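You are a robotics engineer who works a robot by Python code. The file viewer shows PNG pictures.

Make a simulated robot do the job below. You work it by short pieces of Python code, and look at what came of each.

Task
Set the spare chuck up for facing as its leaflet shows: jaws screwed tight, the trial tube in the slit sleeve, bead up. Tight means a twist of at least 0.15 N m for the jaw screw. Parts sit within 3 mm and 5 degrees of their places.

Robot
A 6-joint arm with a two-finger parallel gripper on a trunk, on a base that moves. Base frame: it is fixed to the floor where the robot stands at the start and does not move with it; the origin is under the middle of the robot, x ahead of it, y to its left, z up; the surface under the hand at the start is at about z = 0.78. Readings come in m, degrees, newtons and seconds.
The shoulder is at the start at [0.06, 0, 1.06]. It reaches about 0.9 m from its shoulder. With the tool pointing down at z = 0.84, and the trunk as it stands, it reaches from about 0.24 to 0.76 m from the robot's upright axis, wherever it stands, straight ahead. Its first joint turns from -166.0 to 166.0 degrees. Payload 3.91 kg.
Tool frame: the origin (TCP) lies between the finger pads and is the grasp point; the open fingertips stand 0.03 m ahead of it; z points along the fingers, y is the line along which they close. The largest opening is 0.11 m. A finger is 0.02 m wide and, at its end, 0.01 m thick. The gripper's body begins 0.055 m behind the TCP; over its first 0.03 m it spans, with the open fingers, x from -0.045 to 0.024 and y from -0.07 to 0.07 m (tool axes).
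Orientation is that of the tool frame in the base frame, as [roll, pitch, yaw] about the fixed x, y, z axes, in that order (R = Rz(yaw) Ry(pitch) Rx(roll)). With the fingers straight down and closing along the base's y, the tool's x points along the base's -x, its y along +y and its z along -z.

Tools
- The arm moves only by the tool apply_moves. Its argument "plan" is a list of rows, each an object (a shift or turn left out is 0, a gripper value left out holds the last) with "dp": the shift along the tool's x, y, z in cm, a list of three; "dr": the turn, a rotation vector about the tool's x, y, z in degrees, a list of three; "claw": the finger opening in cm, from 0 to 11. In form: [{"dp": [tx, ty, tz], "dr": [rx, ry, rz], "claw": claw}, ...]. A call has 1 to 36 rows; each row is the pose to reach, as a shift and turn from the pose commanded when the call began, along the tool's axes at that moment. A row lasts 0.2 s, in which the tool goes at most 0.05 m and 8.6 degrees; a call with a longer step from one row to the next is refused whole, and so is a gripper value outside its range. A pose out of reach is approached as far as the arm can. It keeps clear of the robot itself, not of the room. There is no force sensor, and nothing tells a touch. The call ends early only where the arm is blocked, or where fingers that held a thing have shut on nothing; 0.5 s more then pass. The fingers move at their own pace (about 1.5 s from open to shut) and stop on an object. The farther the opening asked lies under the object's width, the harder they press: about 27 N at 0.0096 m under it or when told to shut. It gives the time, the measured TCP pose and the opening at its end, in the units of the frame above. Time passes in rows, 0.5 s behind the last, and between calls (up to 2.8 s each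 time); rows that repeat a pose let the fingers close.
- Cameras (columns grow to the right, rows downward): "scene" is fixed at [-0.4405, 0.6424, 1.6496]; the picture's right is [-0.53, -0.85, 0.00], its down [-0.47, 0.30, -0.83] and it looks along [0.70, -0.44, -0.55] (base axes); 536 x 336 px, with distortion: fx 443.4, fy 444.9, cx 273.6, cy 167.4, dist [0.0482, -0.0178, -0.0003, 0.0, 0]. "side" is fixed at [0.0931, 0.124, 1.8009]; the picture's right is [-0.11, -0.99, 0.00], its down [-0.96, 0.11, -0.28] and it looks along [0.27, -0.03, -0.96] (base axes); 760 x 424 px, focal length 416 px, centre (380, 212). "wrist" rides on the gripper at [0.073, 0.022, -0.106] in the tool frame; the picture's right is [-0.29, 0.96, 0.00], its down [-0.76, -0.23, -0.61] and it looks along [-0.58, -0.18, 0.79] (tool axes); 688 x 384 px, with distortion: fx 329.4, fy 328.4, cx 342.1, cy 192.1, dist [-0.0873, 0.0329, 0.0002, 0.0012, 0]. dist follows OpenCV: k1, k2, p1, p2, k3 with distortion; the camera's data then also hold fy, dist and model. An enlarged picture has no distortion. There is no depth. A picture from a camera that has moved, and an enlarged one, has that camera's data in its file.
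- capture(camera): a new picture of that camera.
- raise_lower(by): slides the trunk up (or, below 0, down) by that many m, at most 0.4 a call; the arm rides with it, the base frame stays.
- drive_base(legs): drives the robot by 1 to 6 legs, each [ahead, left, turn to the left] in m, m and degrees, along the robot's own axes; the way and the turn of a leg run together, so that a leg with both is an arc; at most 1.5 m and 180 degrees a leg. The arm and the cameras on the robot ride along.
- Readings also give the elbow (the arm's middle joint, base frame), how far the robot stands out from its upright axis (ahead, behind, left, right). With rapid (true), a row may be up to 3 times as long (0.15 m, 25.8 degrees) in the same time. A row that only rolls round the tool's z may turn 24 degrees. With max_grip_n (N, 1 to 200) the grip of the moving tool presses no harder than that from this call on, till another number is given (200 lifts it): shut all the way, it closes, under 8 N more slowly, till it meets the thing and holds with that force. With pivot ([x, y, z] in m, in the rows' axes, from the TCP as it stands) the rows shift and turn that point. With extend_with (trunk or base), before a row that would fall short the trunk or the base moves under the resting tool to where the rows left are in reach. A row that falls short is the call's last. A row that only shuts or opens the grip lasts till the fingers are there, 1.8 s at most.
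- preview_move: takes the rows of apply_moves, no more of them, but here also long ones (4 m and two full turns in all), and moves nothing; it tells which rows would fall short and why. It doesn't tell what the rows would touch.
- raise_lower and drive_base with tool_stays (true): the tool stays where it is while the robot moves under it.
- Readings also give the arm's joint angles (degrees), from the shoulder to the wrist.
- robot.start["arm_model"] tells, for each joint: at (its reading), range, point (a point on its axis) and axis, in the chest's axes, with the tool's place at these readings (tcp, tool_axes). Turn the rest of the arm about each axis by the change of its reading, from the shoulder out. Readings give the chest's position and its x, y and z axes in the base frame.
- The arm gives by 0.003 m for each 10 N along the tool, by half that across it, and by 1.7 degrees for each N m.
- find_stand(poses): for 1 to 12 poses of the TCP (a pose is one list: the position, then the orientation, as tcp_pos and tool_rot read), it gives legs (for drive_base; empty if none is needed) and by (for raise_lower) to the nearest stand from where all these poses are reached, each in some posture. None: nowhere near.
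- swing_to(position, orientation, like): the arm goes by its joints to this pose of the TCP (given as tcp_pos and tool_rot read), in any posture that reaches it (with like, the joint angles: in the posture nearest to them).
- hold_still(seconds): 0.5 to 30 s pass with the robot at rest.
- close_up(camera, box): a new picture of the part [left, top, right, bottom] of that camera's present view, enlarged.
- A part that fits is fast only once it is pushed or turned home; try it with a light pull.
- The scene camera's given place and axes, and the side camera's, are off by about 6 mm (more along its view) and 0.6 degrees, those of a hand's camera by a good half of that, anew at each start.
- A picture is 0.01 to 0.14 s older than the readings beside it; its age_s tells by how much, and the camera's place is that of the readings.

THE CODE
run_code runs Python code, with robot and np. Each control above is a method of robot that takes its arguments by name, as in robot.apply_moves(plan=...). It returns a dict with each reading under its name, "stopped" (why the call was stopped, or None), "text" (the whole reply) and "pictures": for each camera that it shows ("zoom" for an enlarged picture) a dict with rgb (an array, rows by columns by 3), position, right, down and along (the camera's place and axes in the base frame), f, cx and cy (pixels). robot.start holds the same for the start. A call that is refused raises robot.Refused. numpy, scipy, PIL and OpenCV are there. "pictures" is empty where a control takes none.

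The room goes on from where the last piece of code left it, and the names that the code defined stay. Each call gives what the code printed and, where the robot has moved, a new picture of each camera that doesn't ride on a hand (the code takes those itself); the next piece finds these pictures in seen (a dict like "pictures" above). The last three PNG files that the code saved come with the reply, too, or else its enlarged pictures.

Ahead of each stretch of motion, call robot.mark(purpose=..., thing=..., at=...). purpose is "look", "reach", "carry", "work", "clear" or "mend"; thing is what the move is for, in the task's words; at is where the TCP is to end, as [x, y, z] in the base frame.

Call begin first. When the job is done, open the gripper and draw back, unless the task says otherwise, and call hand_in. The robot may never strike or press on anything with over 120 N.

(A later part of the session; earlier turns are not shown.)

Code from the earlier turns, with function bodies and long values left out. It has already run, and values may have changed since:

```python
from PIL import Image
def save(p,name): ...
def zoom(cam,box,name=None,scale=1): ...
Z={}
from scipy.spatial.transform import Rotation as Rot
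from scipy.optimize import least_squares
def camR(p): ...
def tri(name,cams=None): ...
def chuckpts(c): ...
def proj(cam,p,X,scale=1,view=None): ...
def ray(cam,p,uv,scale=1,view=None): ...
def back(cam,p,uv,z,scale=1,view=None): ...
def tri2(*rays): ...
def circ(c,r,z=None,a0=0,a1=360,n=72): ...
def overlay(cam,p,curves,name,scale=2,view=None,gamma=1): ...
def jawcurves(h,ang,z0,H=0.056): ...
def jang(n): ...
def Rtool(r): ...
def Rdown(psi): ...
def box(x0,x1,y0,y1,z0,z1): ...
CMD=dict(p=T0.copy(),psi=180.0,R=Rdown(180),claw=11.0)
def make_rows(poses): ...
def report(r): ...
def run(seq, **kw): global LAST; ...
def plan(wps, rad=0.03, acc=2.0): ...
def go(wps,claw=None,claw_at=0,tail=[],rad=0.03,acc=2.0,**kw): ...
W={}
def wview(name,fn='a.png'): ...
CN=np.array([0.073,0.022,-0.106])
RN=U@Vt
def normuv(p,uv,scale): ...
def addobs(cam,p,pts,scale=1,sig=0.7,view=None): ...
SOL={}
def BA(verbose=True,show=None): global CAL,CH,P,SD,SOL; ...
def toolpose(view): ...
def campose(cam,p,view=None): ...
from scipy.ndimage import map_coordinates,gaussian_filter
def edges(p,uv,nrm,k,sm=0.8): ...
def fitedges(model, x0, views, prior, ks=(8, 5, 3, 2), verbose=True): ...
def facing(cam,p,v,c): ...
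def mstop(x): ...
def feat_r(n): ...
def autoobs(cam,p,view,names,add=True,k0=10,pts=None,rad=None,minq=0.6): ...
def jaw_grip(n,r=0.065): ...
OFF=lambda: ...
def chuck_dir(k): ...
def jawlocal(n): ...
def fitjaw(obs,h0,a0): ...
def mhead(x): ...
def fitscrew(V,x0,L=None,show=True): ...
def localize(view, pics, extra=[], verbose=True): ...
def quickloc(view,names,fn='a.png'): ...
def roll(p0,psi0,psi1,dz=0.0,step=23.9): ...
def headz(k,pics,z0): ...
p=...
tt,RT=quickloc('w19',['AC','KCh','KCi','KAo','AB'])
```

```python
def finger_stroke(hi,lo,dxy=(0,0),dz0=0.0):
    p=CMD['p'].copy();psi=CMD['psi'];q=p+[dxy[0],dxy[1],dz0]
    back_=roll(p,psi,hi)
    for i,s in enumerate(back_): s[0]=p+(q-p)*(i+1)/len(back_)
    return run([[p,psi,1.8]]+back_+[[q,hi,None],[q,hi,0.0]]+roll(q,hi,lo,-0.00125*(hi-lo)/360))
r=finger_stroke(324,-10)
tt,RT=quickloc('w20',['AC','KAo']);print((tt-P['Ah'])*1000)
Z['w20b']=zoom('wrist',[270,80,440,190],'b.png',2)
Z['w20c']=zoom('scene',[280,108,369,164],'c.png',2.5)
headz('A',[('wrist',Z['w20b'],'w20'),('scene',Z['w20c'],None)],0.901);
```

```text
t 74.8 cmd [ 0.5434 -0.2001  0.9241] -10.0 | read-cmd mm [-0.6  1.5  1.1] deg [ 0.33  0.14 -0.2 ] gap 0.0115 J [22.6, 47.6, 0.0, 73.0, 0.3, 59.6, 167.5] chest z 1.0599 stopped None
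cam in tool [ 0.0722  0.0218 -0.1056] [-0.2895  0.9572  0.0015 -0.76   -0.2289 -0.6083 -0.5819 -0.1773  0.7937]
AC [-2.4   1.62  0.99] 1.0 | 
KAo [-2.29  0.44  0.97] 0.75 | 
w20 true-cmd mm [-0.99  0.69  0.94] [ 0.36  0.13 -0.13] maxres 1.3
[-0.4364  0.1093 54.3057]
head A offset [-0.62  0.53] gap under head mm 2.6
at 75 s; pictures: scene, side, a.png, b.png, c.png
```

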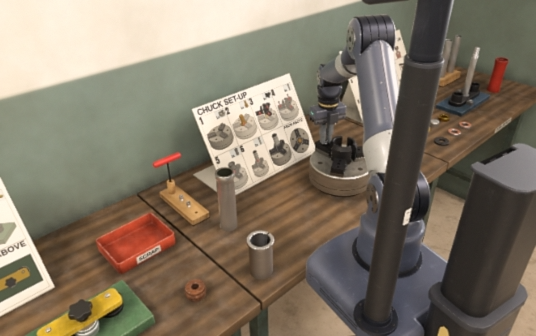

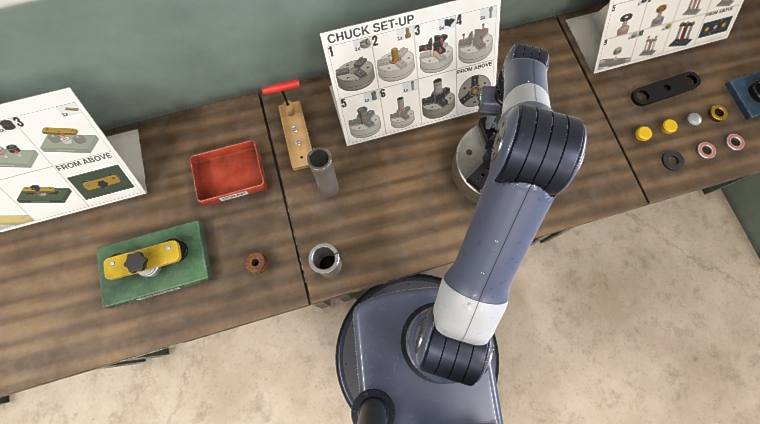

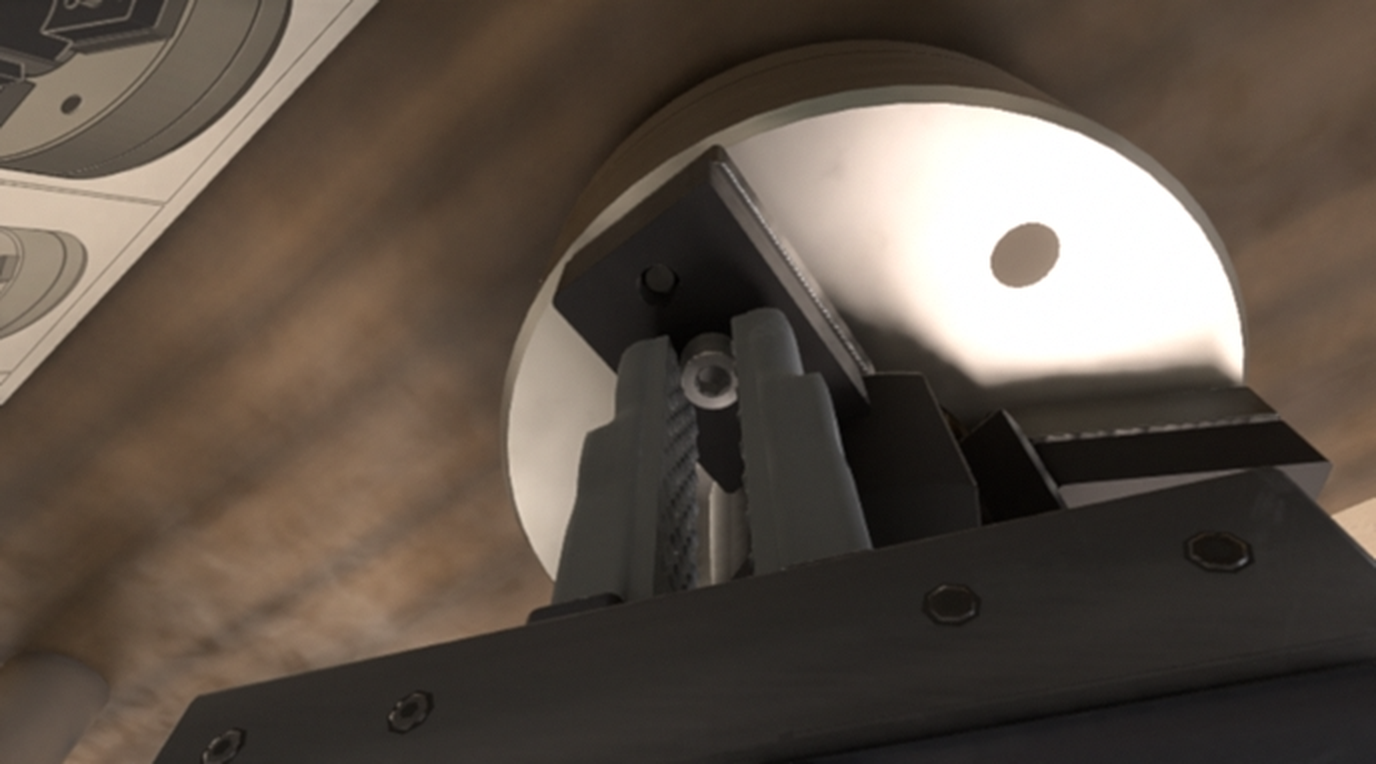

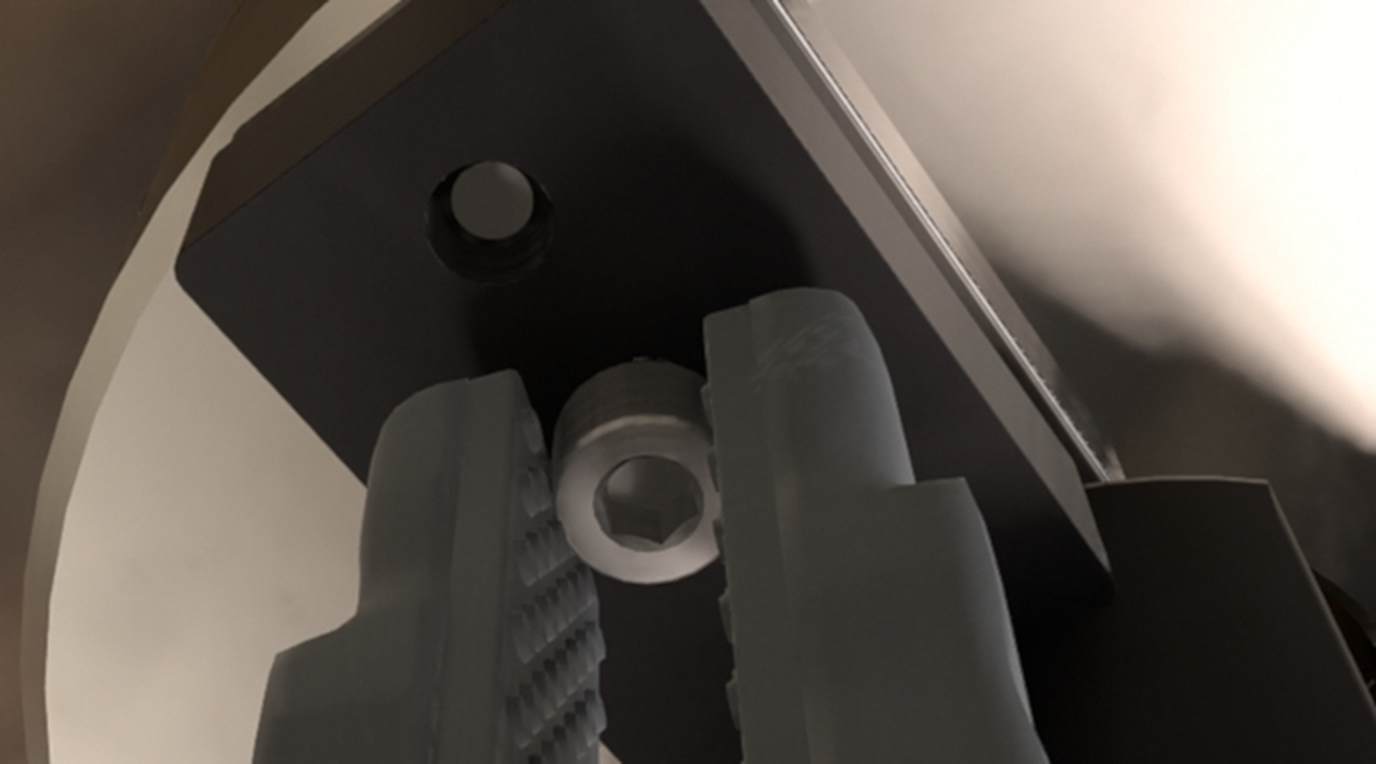

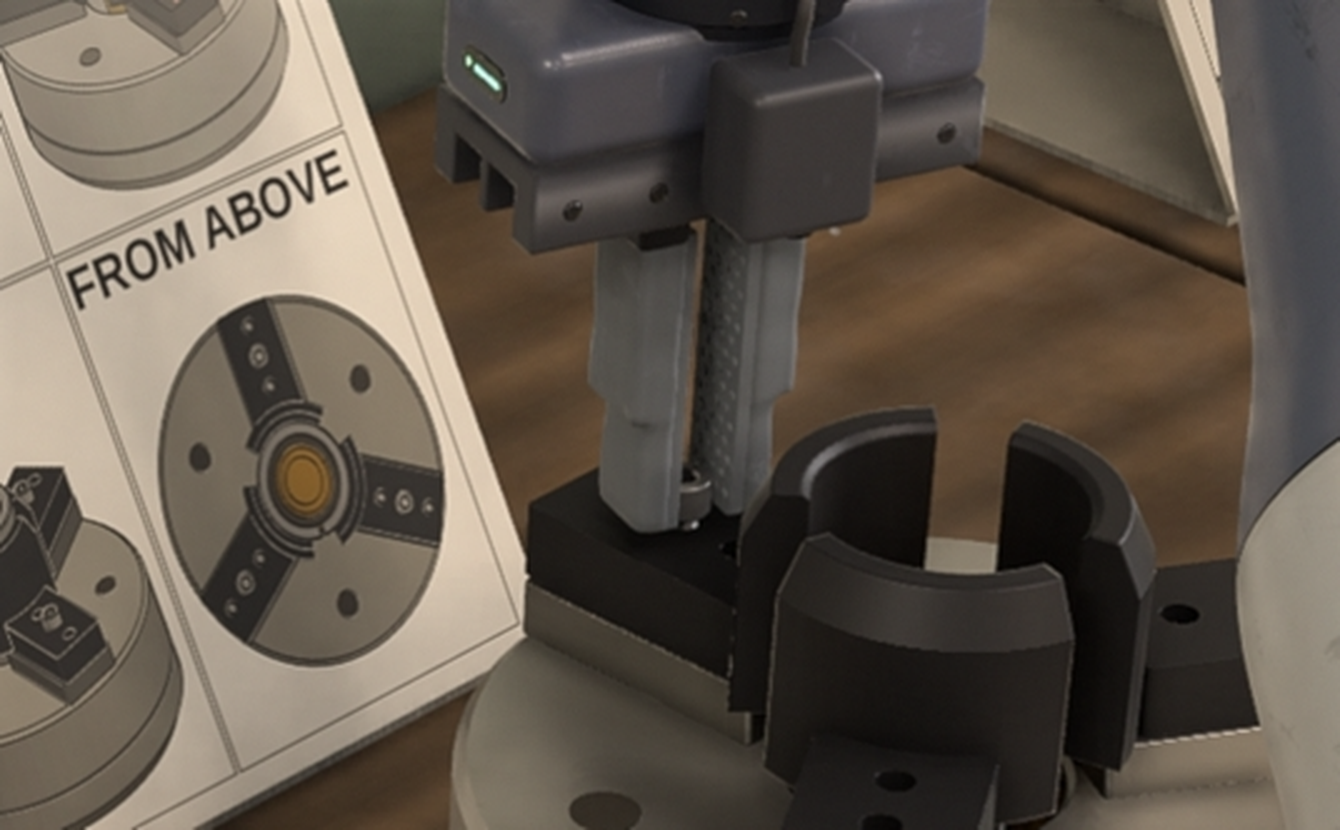

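```python
def samp(cam,p,X,view):
    if '_g' not in p: p['_g']=gaussian_filter(np.log(p['rgb'].astype(float).mean(-1)+8),0.7)
    uv=proj(cam,p,X.reshape(-1,3),1,view);return map_coordinates(p['_g'],[uv[:,1],uv[:,0]],order=1).reshape(X.shape[:-1])
def headcentre(p,view,c0):
    a=facing('wrist',p,view,c0)
    m=lambda x:[[circ(x,0.0065,c0[2]-0.0005,a+120,a+240,25),circ(x,x[2],c0[2],0,350,36)]]
    x=fitedges(m,np.r_[c0[:2],0.0039],[('wrist',p,view)],[0.002,0.002,0.0002],ks=(6,4,2),verbose=False);return np.r_[x[:2],c0[2]]
def hexang(p,view,c0,fn=None):
    c=headcentre(p,view,c0);a=facing('wrist',p,view,c)+180
    th=np.arange(a-75,a+75,0.5);zs=np.linspace(0.0005,0.0028,10)
    X=np.array([[[c[0]+0.0036*np.cos(np.radians(t)),c[1]+0.0036*np.sin(np.radians(t)),c[2]-z] for z in zs] for t in th])
    g=np.abs(np.gradient(samp('wrist',p,X,view),axis=0)).mean(1)
    cand=np.arange(0,60,0.5);sc=[(g*np.exp(-0.5*(((th-k+30)%60-30)/2.0)**2)).sum()/np.exp(-0.5*(((th-k+30)%60-30)/2.0)**2).sum() for k in cand];k=cand[np.argmax(sc)]
    print('hex corner at',k,'deg; centre',c,'contrast',round(max(sc)/np.median(sc),2))
    if fn:
        cur=[np.array([[c[0]+0.0036*np.cos(t),c[1]+0.0036*np.sin(t),c[2]],[c[0]+0.0055*np.cos(t),c[1]+0.0055*np.sin(t),c[2]]]) for t in np.radians(k+np.arange(6)*60)]
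        overlay('wrist',p,cur,'tmp.jpg',6,view,gamma=0.7);u=proj('wrist',p,c,6,view)[0].astype(int)
        Image.open('tmp.jpg').crop((u[0]-300,u[1]-300,u[0]+300,u[1]+300)).save(fn)
    return k
hexang(Z['w18b'],'w18',np.r_[P['Ah'][:2],0.9031])
hexang(Z['w19b'],'w19',np.r_[P['Ah'][:2],0.9019])
hexang(Z['w20b'],'w20',np.r_[P['Ah'][:2],0.9008])
for i,v in enumerate(['w21','w22']):
    r=finger_stroke(324,-10)
    tt,RT=quickloc(v,['AC','KAo'],None);print((tt-P['Ah'])*1000)
    Z[v+'b']=zoom('wrist',[270,80,440,190])
    hexang(Z[v+'b'],v,np.r_[P['Ah'][:2],0.8996-0.00116*i],'ab'[i]+'.png')
Z['w22c']=zoom('scene',[280,108,369,164],'c.png',2.5)
```

```text
hex corner at 55.0 deg; centre [ 0.5428 -0.1994  0.9031] contrast 7.01
hex corner at 21.0 deg; centre [ 0.5429 -0.1995  0.9019] contrast 5.21
hex corner at 44.5 deg; centre [ 0.5426 -0.1993  0.9008] contrast 2.02
t 82.3 cmd [ 0.5434 -0.2001  0.923 ] -10.0 | read-cmd mm [-1.1 -0.2 -0.7] deg [ 0.31  0.05 -0.1 ] gap 0.0121 J [22.6, 47.6, 0.0, 73.2, 0.4, 59.3, 167.3] chest z 1.0599 stopped None
cam in tool [ 0.0716  0.0209 -0.1078] [-0.2917  0.9565 -0.0002 -0.7601 -0.2319 -0.6071 -0.5807 -0.1769  0.7946]
AC [0.08 1.68 0.99] 1.0 | 
KAo [1.51 0.23 1.  ] 0.9 | 
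w21 true-cmd mm [-1.03  0.6   0.6 ] [ 0.29 -0.01 -0.09] maxres 1.5
[-0.4724  0.024  52.8034]
hex corner at 12.5 deg; centre [ 0.5428 -0.1995  0.8996] contrast 3.03
t 89.6 cmd [ 0.5434 -0.2001  0.9218] -10.0 | read-cmd mm [ 0.9 -0.8  2. ] deg [-0.  0.  0.] gap 0.0119 J [22.5, 47.7, 0.0, 73.1, 0.0, 59.2, 167.5] chest z 1.0599 stopped None
cam in tool [ 0.0715  0.0208 -0.1057] [-0.2905  0.9569  0.0006 -0.7601 -0.2304 -0.6076 -0.5812 -0.177   0.7943]
AC [1.44 1.07 1.  ] 1.0 | 
KAo [ 1.73 -0.88  1.  ] 0.85 | 
w22 true-cmd mm [0.54 0.48 1.86] [ 0.03 -0.04  0.04] maxres 1.9
[ 1.092  -0.1011 52.9009]
hex corner at 42.5 deg; centre [ 0.5429 -0.1994  0.8984] contrast 2.7
at 90 s; pictures: scene, side, a.png, b.png, c.png
```

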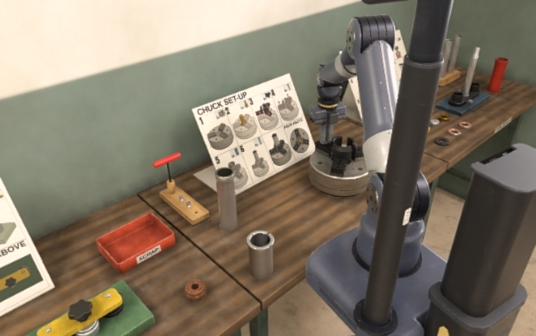

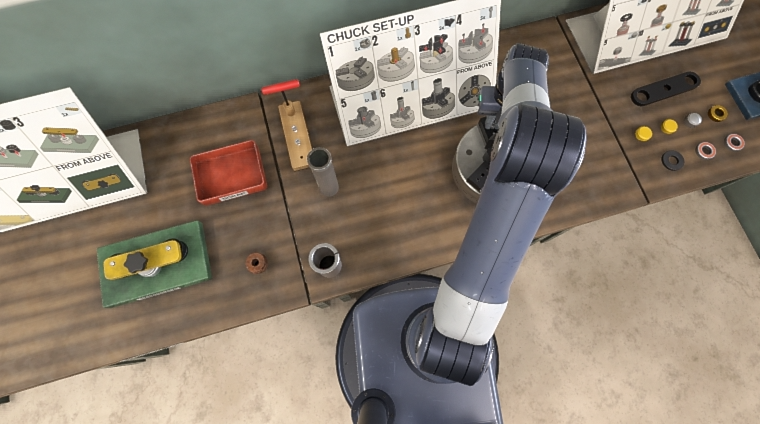

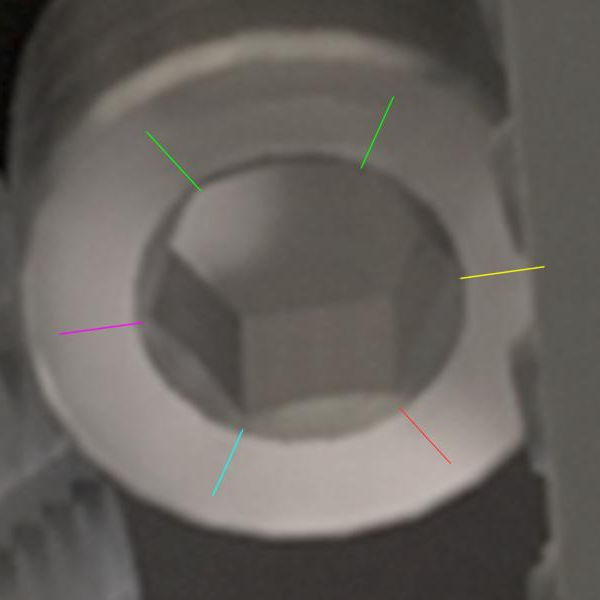

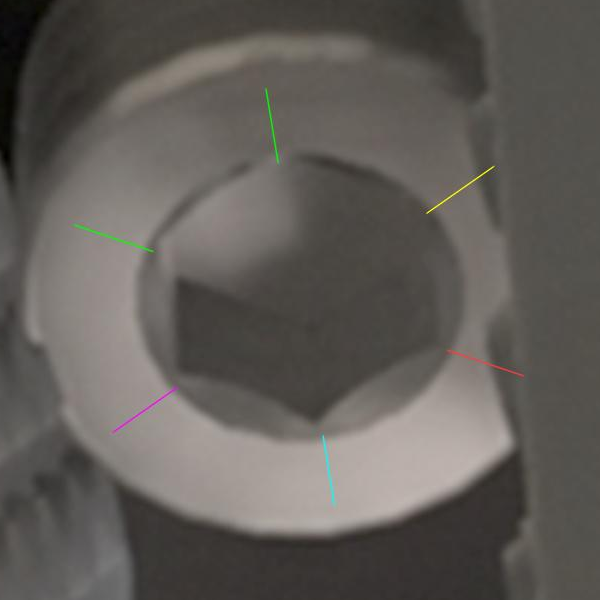

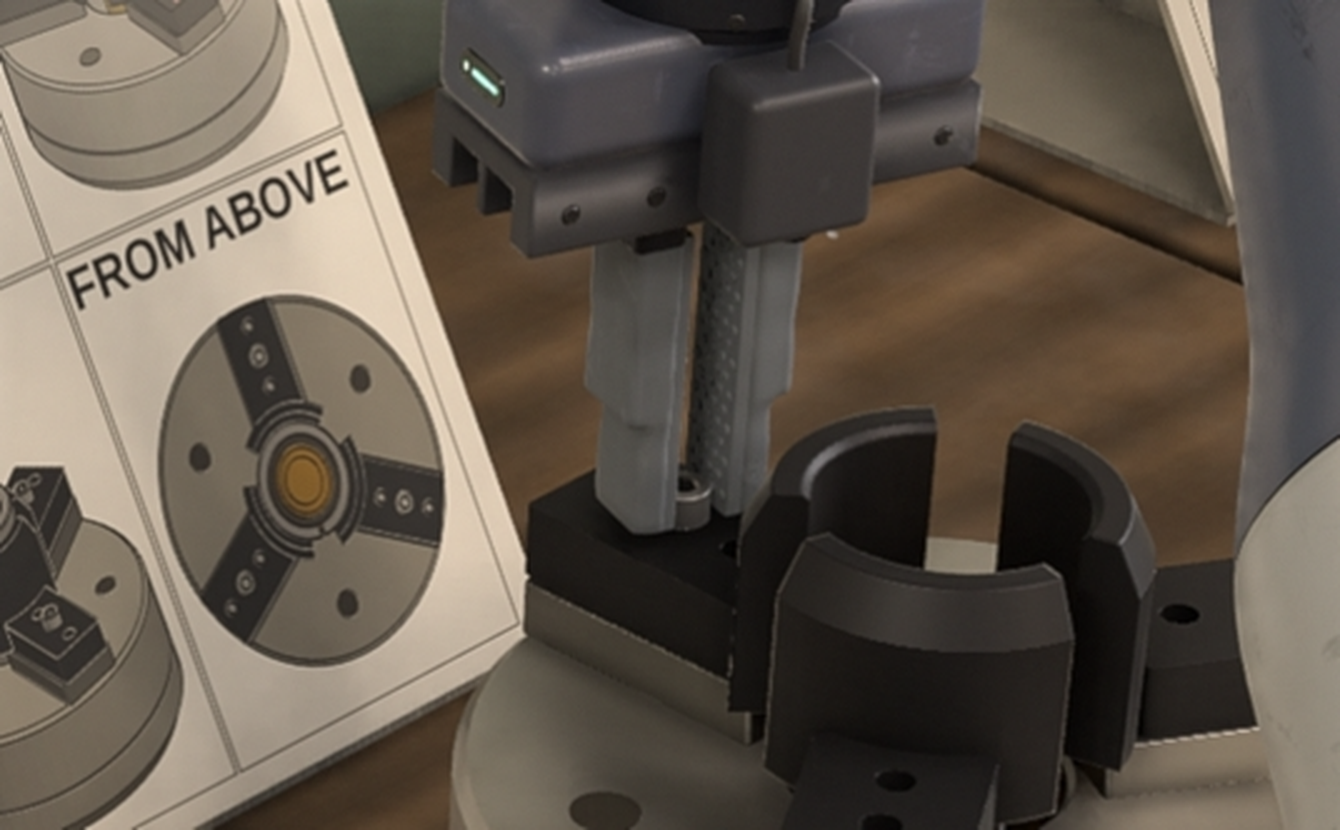

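```python
v='w23'
r=finger_stroke(324,-10)
tt,RT=quickloc(v,['AC','KAo'],None);print((tt-P['Ah'])*1000)
Z[v+'b']=zoom('wrist',[270,80,440,190])
HEX={}
HEX['A']=hexang(Z[v+'b'],v,np.r_[P['Ah'][:2],0.8973],'a.png')
Z[v+'c']=zoom('scene',[280,108,369,164],'c.png',2.5)
for n in ('S2','S3'):
    print(n,Rdown(189).T@(P['hand']-P[n]-[0,0,0.023]),Rdown(189).T@(P['tube']-P[n]-[0,0,0.023]))
```

```text
t 97.1 cmd [ 0.5434 -0.2001  0.9207] -10.0 | read-cmd mm [ 0.   0.5 -0.4] deg [ 0.18 -0.13 -0.2 ] gap 0.012 J [22.6, 47.9, 0.0, 73.3, 0.3, 58.7, 167.3] chest z 1.0599 stopped None
cam in tool [ 0.0723  0.0215 -0.1056] [-0.289   0.9573  0.     -0.7594 -0.2293 -0.6089 -0.5829 -0.176   0.7932]
AC [-1.18  0.68  0.99] 1.0 | 
KAo [-0.12 -0.54  0.99] 0.92 | 
w23 true-cmd mm [-0.25  0.56 -0.06] [ 0.19 -0.1  -0.12] maxres 1.0
[ 0.3046 -0.0208 49.8269]
hex corner at 2.0 deg; centre [ 0.5428 -0.1994  0.8973] contrast 1.41
S2 [-0.0953  0.0005 -0.0829] [ 0.132  -0.0489 -0.1282]
S3 [-0.0554  0.0004 -0.0829] [ 0.1719 -0.049  -0.1282]
at 97 s; pictures: scene, side, a.png, c.png
```

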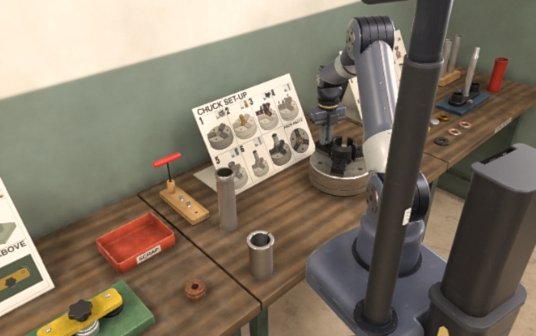

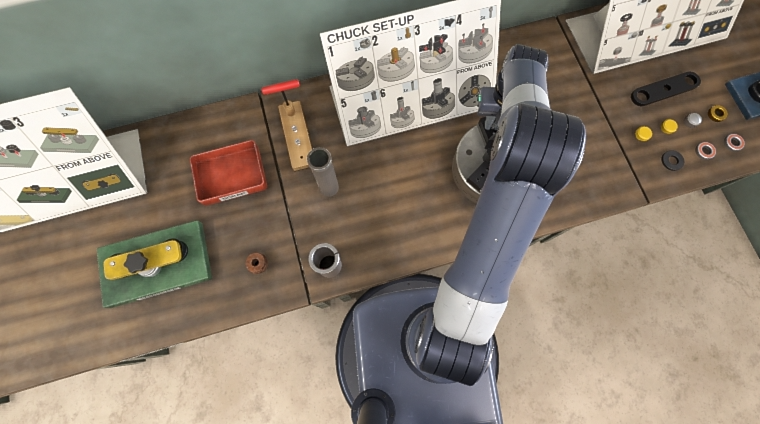

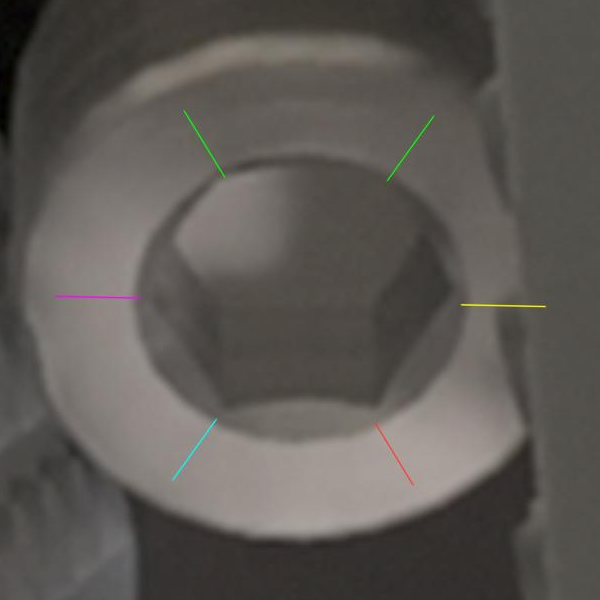

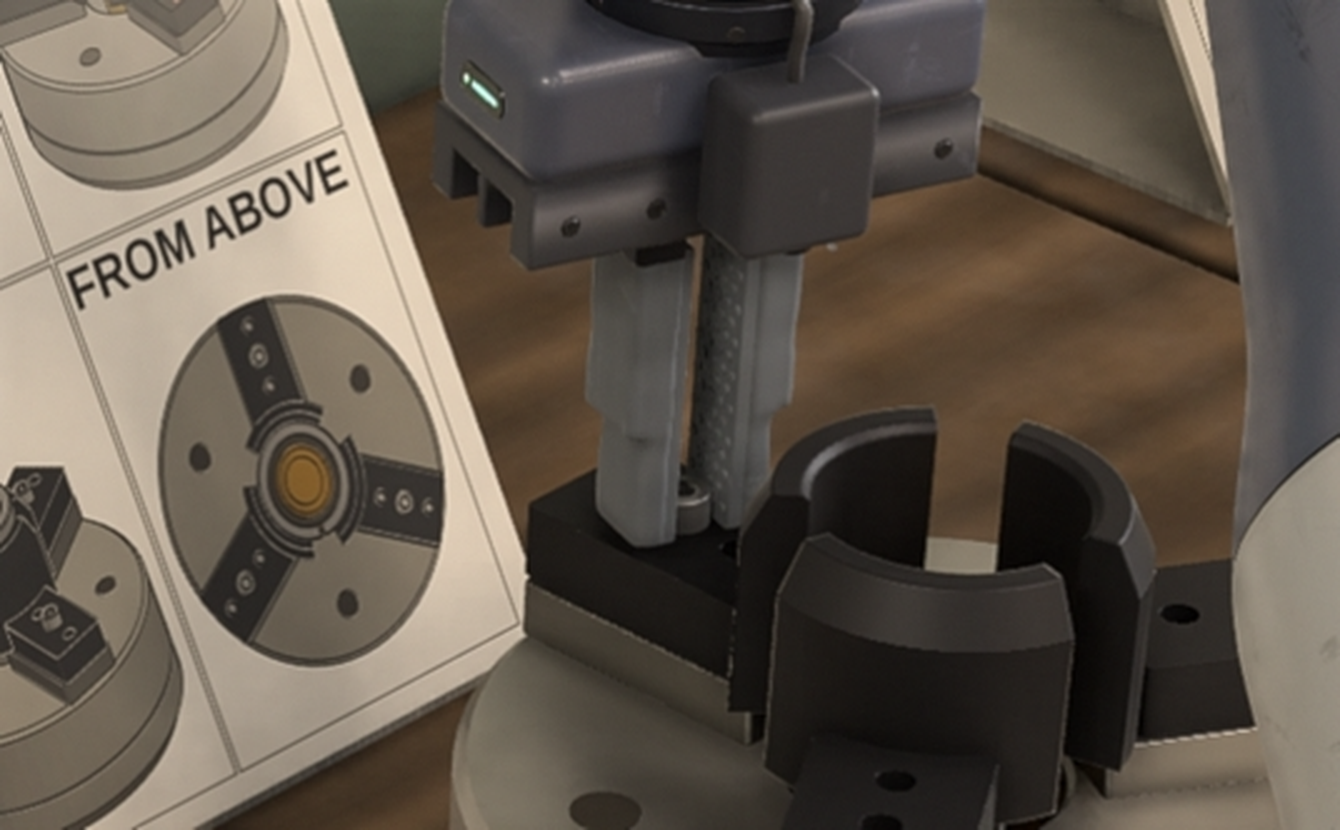

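```python
robot.mark(purpose='clear',thing='first jaw screw',at=CMD['p'].tolist())
run([[CMD['p'],CMD['psi'],1.9]])
g=P['S2']+[0.0005,0.0005,0.0213]
robot.mark(purpose='reach',thing='second jaw screw',at=g.tolist())
p=CMD['p'].copy()
r=go([([p[0],p[1],0.99],5,0.03),([g[0]-0.01,g[1],0.985],135,0.045),(g+[0,0,0.02],150,0.035),(g,150,0.008)],rad=0.03,claw=2.4,claw_at=8)
wview('w24','a.png')
Z['w24b']=zoom('wrist',[270,80,440,190],'b.png',2)
Z['w24c']=zoom('scene',[140,160,230,216],'c.png',2.5)
```

```text
t 97.7 cmd [ 0.5434 -0.2001  0.9207] -10.0 | read-cmd mm [-0.8 -1.7  1.1] deg [ 0.18 -0.13 -0.2 ] gap 0.0187 J [22.8, 47.8, 0.0, 73.2, 0.3, 58.9, 167.4] chest z 1.0599 stopped None
t 104.0 cmd [0.5919 0.2852 0.8387] 150.0 | read-cmd mm [-1.1 -0.7  1.2] deg [-0.04  0.14 -0.3 ] gap 0.0238 J [-28.2, 66.4, 0.0, 52.3, 0.0, 61.4, 58.4] chest z 1.0597 stopped None
cam in tool [ 0.0742  0.023  -0.1055] [-0.289   0.9573  0.0027 -0.7606 -0.2279 -0.6079 -0.5814 -0.1778  0.794 ]
at 104 s; pictures: scene, side, a.png, b.png, c.png
```

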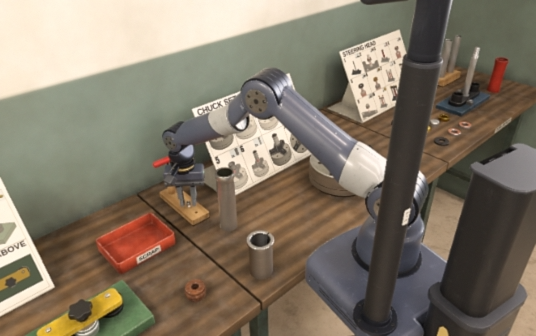

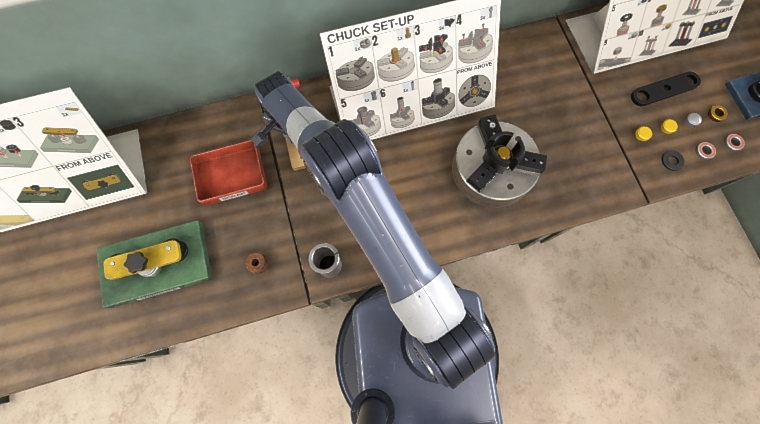

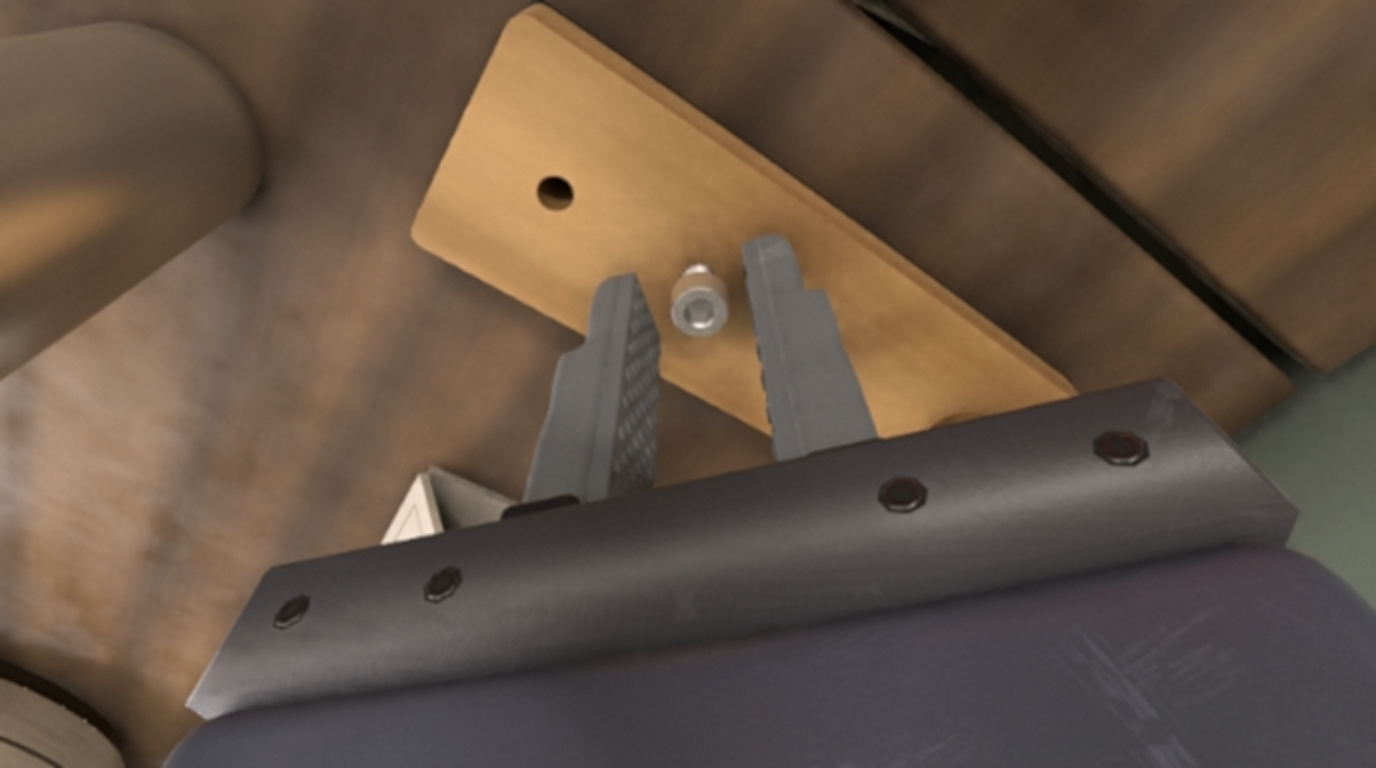

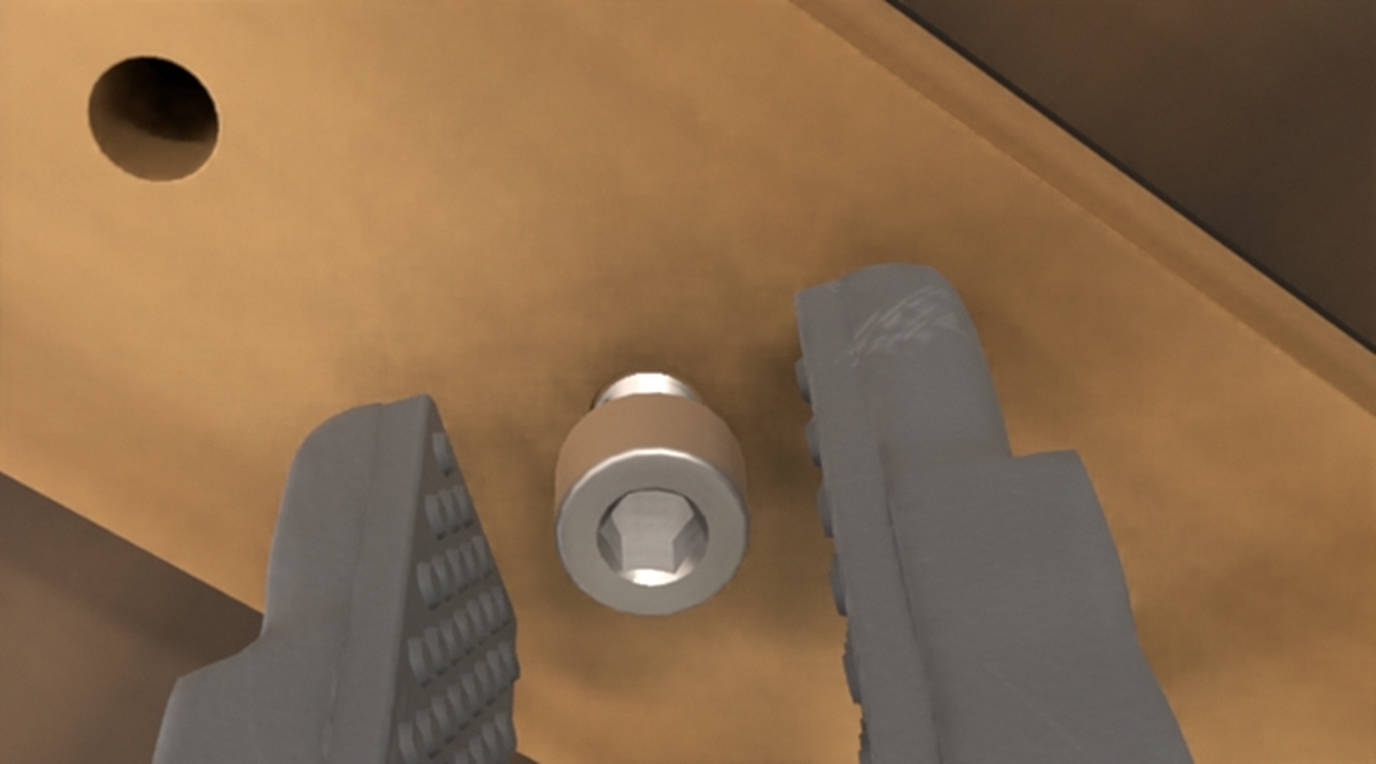

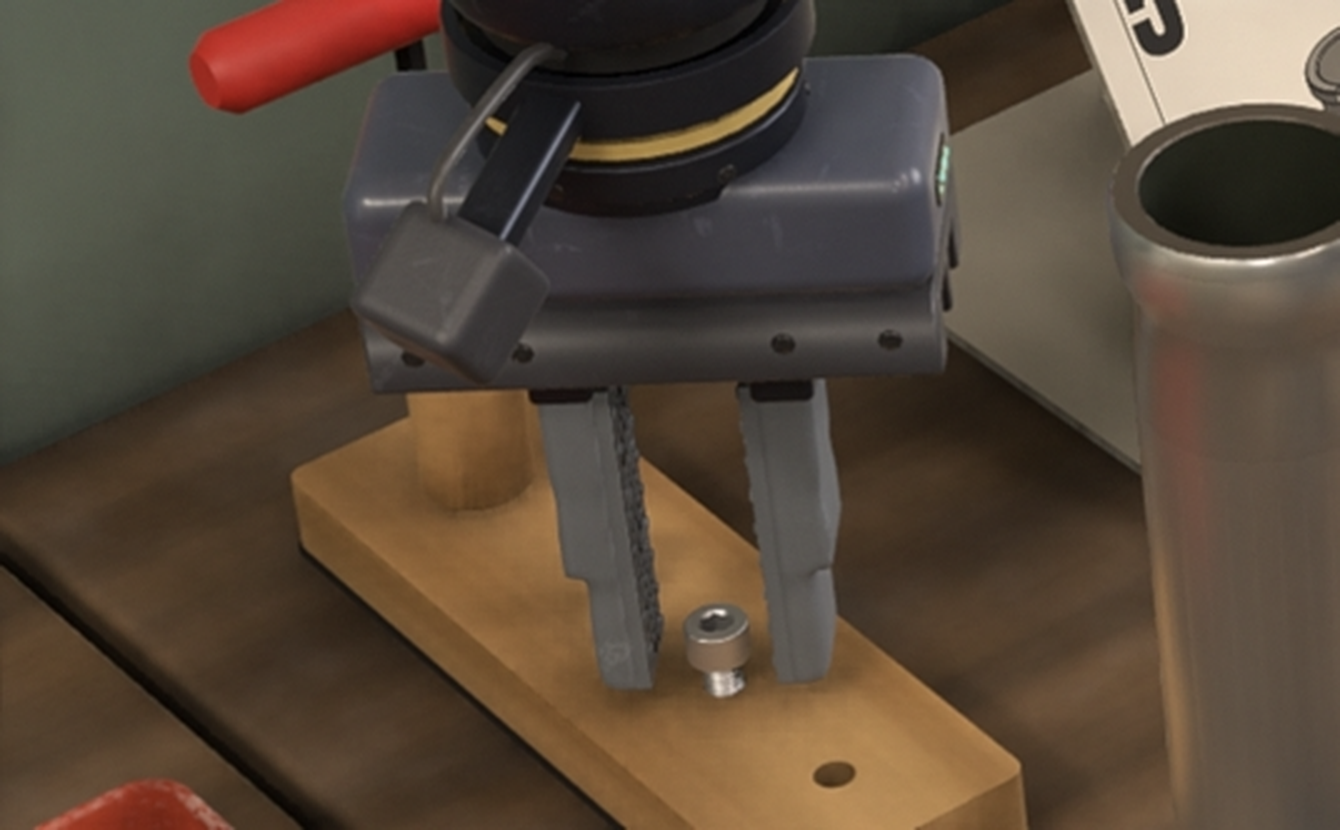

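```python
tt,RT=localize('w24',[('wrist',Z['w24b'],2,dict(S2=(653,535))),('scene',Z['w24c'],2.5,dict(T3=(522,353),T2=(783,343),T1=(889,339)))]);print(RT.T@(P['S2']-tt)*1000)
Z['s_A']=zoom('side',[440,105,567,176])
run([[CMD['p'],CMD['psi'],0.0]])
tg=np.r_[P['KCh'][:2],0.947]+[0.0006,-0.0004,0]
robot.mark(purpose='carry',thing='second jaw screw',at=[tg[0],tg[1],0.925])
p=CMD['p'].copy()
r=go([(p+[0,0,0.025],150,0.015),([p[0],p[1],1.0],175,0.04),([tg[0],tg[1],1.005],300,0.045),(tg+[0,0,0.015],310.5,0.025),(tg,310.5,0.008)],rad=0.03)
tt,RT=quickloc('w25',['AC','BC','KCo','KAo'])
Z['w25b']=zoom('wrist',[270,80,440,190],'b.png',2)
Z['w25c']=zoom('scene',[320,112,409,168],'c.png',2.5)
```

```text
w24 true-cmd mm [-1.14  0.15  0.82] [-0.32  0.15 -0.31] maxres 1.8
[-0.8717 -0.0944 22.1169]
t 104.8 cmd [0.5919 0.2852 0.8387] 150.0 | read-cmd mm [-0.6 -0.6  1. ] deg [-0.21  0.24  0.2 ] gap 0.0118 J [-28.2, 66.6, 0.0, 52.0, 0.0, 61.6, 58.0] chest z 1.0597 stopped None
t 111.1 cmd [ 0.4444 -0.2836  0.947 ] 310.5 | read-cmd mm [ 0. -1.  1.] deg [-0.   0.   0.1] gap 0.0118 J [36.5, 39.7, 0.0, 82.7, 0.1, 57.6, -167.2] chest z 1.0587 stopped None
cam in tool [ 0.0731  0.0225 -0.1048] [-0.2897  0.9571  0.0003 -0.7586 -0.2294 -0.6098 -0.5836 -0.1769  0.7926]
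AC [-0.01  0.09  0.99] 1.0 | BC [-1.77  1.35  0.94] 0.5 | 
KCo [-0.04 -1.48  0.99] 0.94 | KAo [0.79 0.59 0.95] 0.94 | 
w25 true-cmd mm [-0.15 -0.98  0.7 ] [ 0.08  0.05 -0.01] maxres 1.8
at 111 s; pictures: scene, side, a.png, b.png, c.png
```

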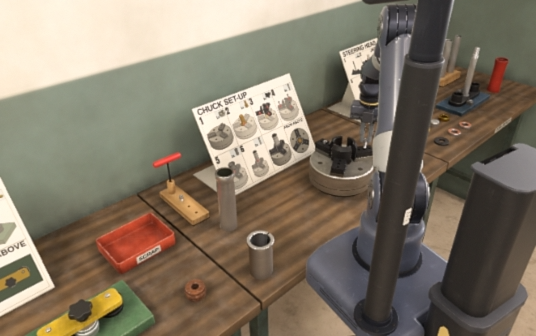

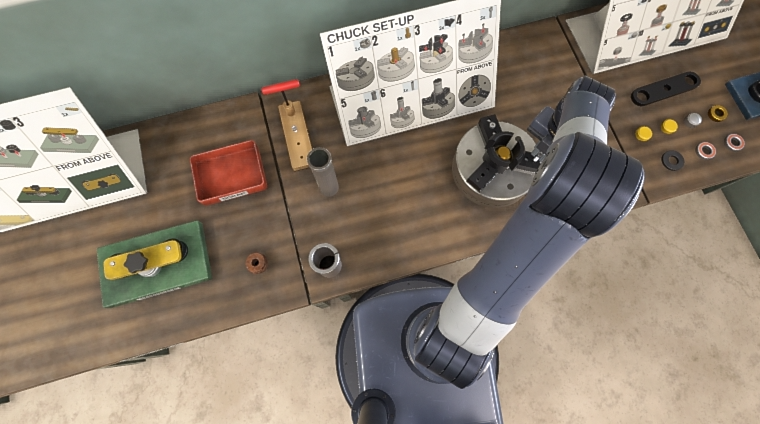

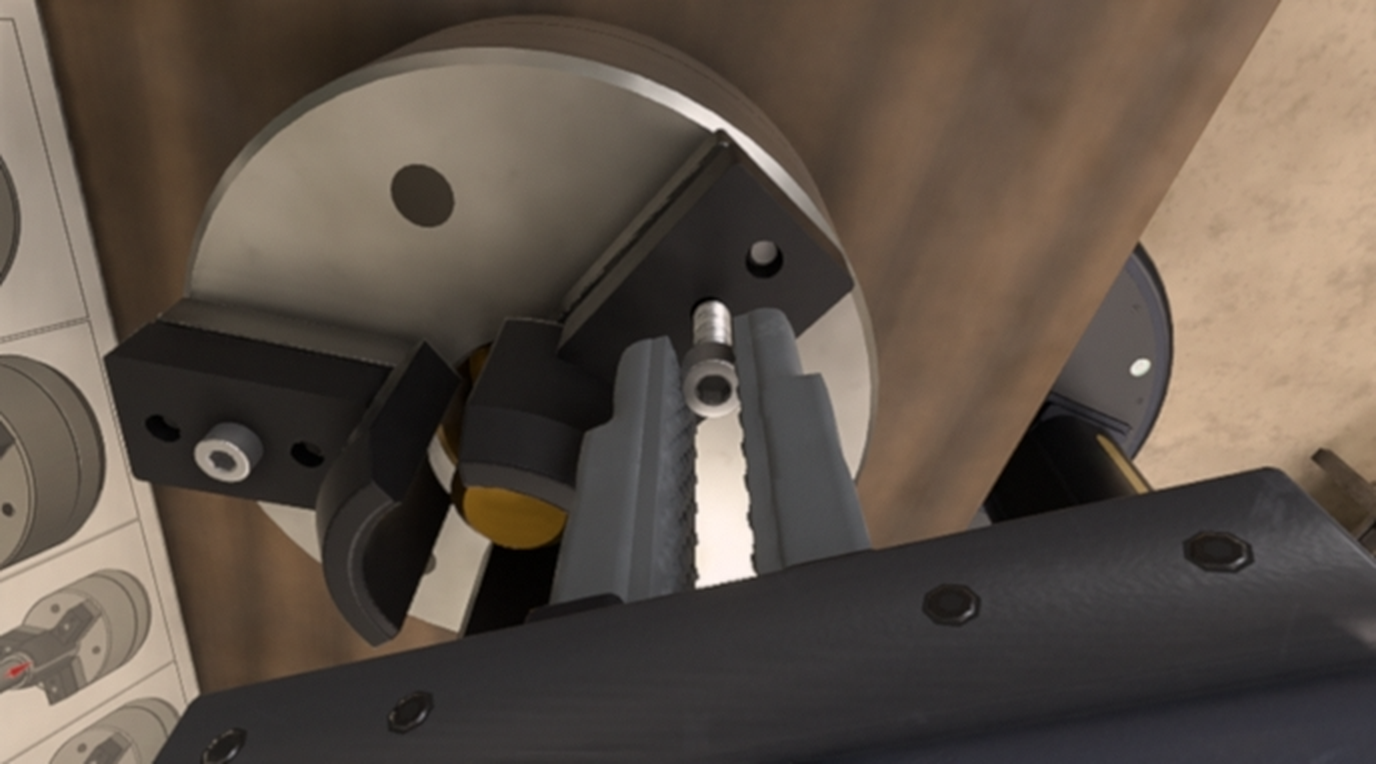

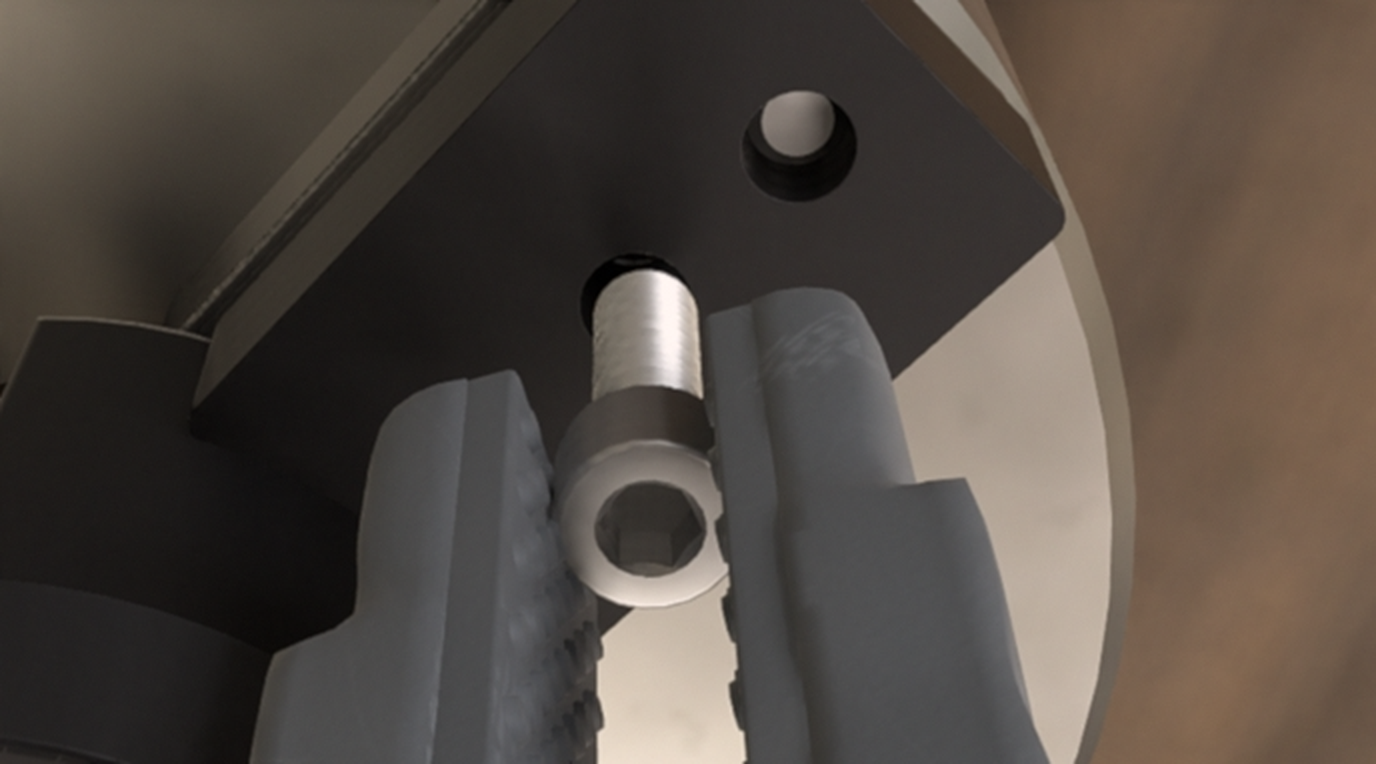

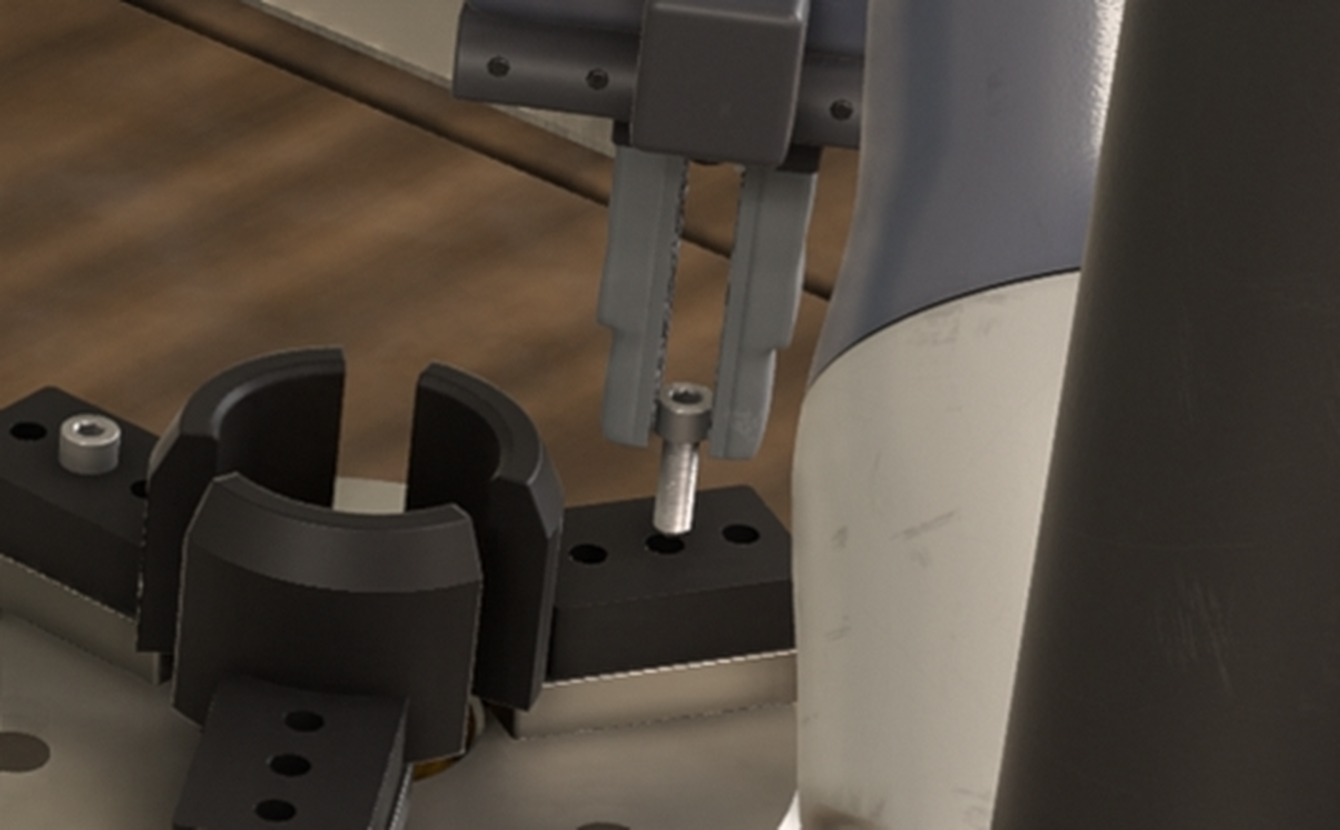

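```python
h=tri2(ray('wrist',Z['w25b'],(650,528),2,'w25'),ray('scene',Z['w25c'],(687,396),2.5))
x=fitscrew([('wrist',Z['w25b'],'w25'),('scene',Z['w25c'],None)],np.r_[h,0,0,0.0332],L=1)
tt,RT=toolpose('w25');tip=x[:3]+np.r_[x[3:5],-x[5]]
print('head in tool',RT.T@(x[:3]-tt)*1000,'tip in tool',RT.T@(tip-tt)*1000,'tip-hole',(tip-P['KCh'])*1000,(tip-P['Ch'])*1000,'tool-hole',(tt-P['Ch'])*1000)
headz('A',[('wrist',Z['w25a'],'w25'),('scene',Z['w25c'],None),('side',Z['s_A'],None)],0.8973)
```

```text
fit [ 0.4439 -0.2837  0.9247  0.     -0.0009  0.0322] median px 0.2642472577658901
head in tool [-0.8277 -0.263  23.0406] tip in tool [-0.1114  0.3029 55.2551] tip-hole [ 0.1004 -1.4177  3.5949] [ 0.1986 -1.2089 21.6637] tool-hole [ 0.552  -1.1741 76.9186]
head A offset [-0.08 -0.  ] gap under head mm 0.81
at 111 s; pictures: a.png, b.png
```

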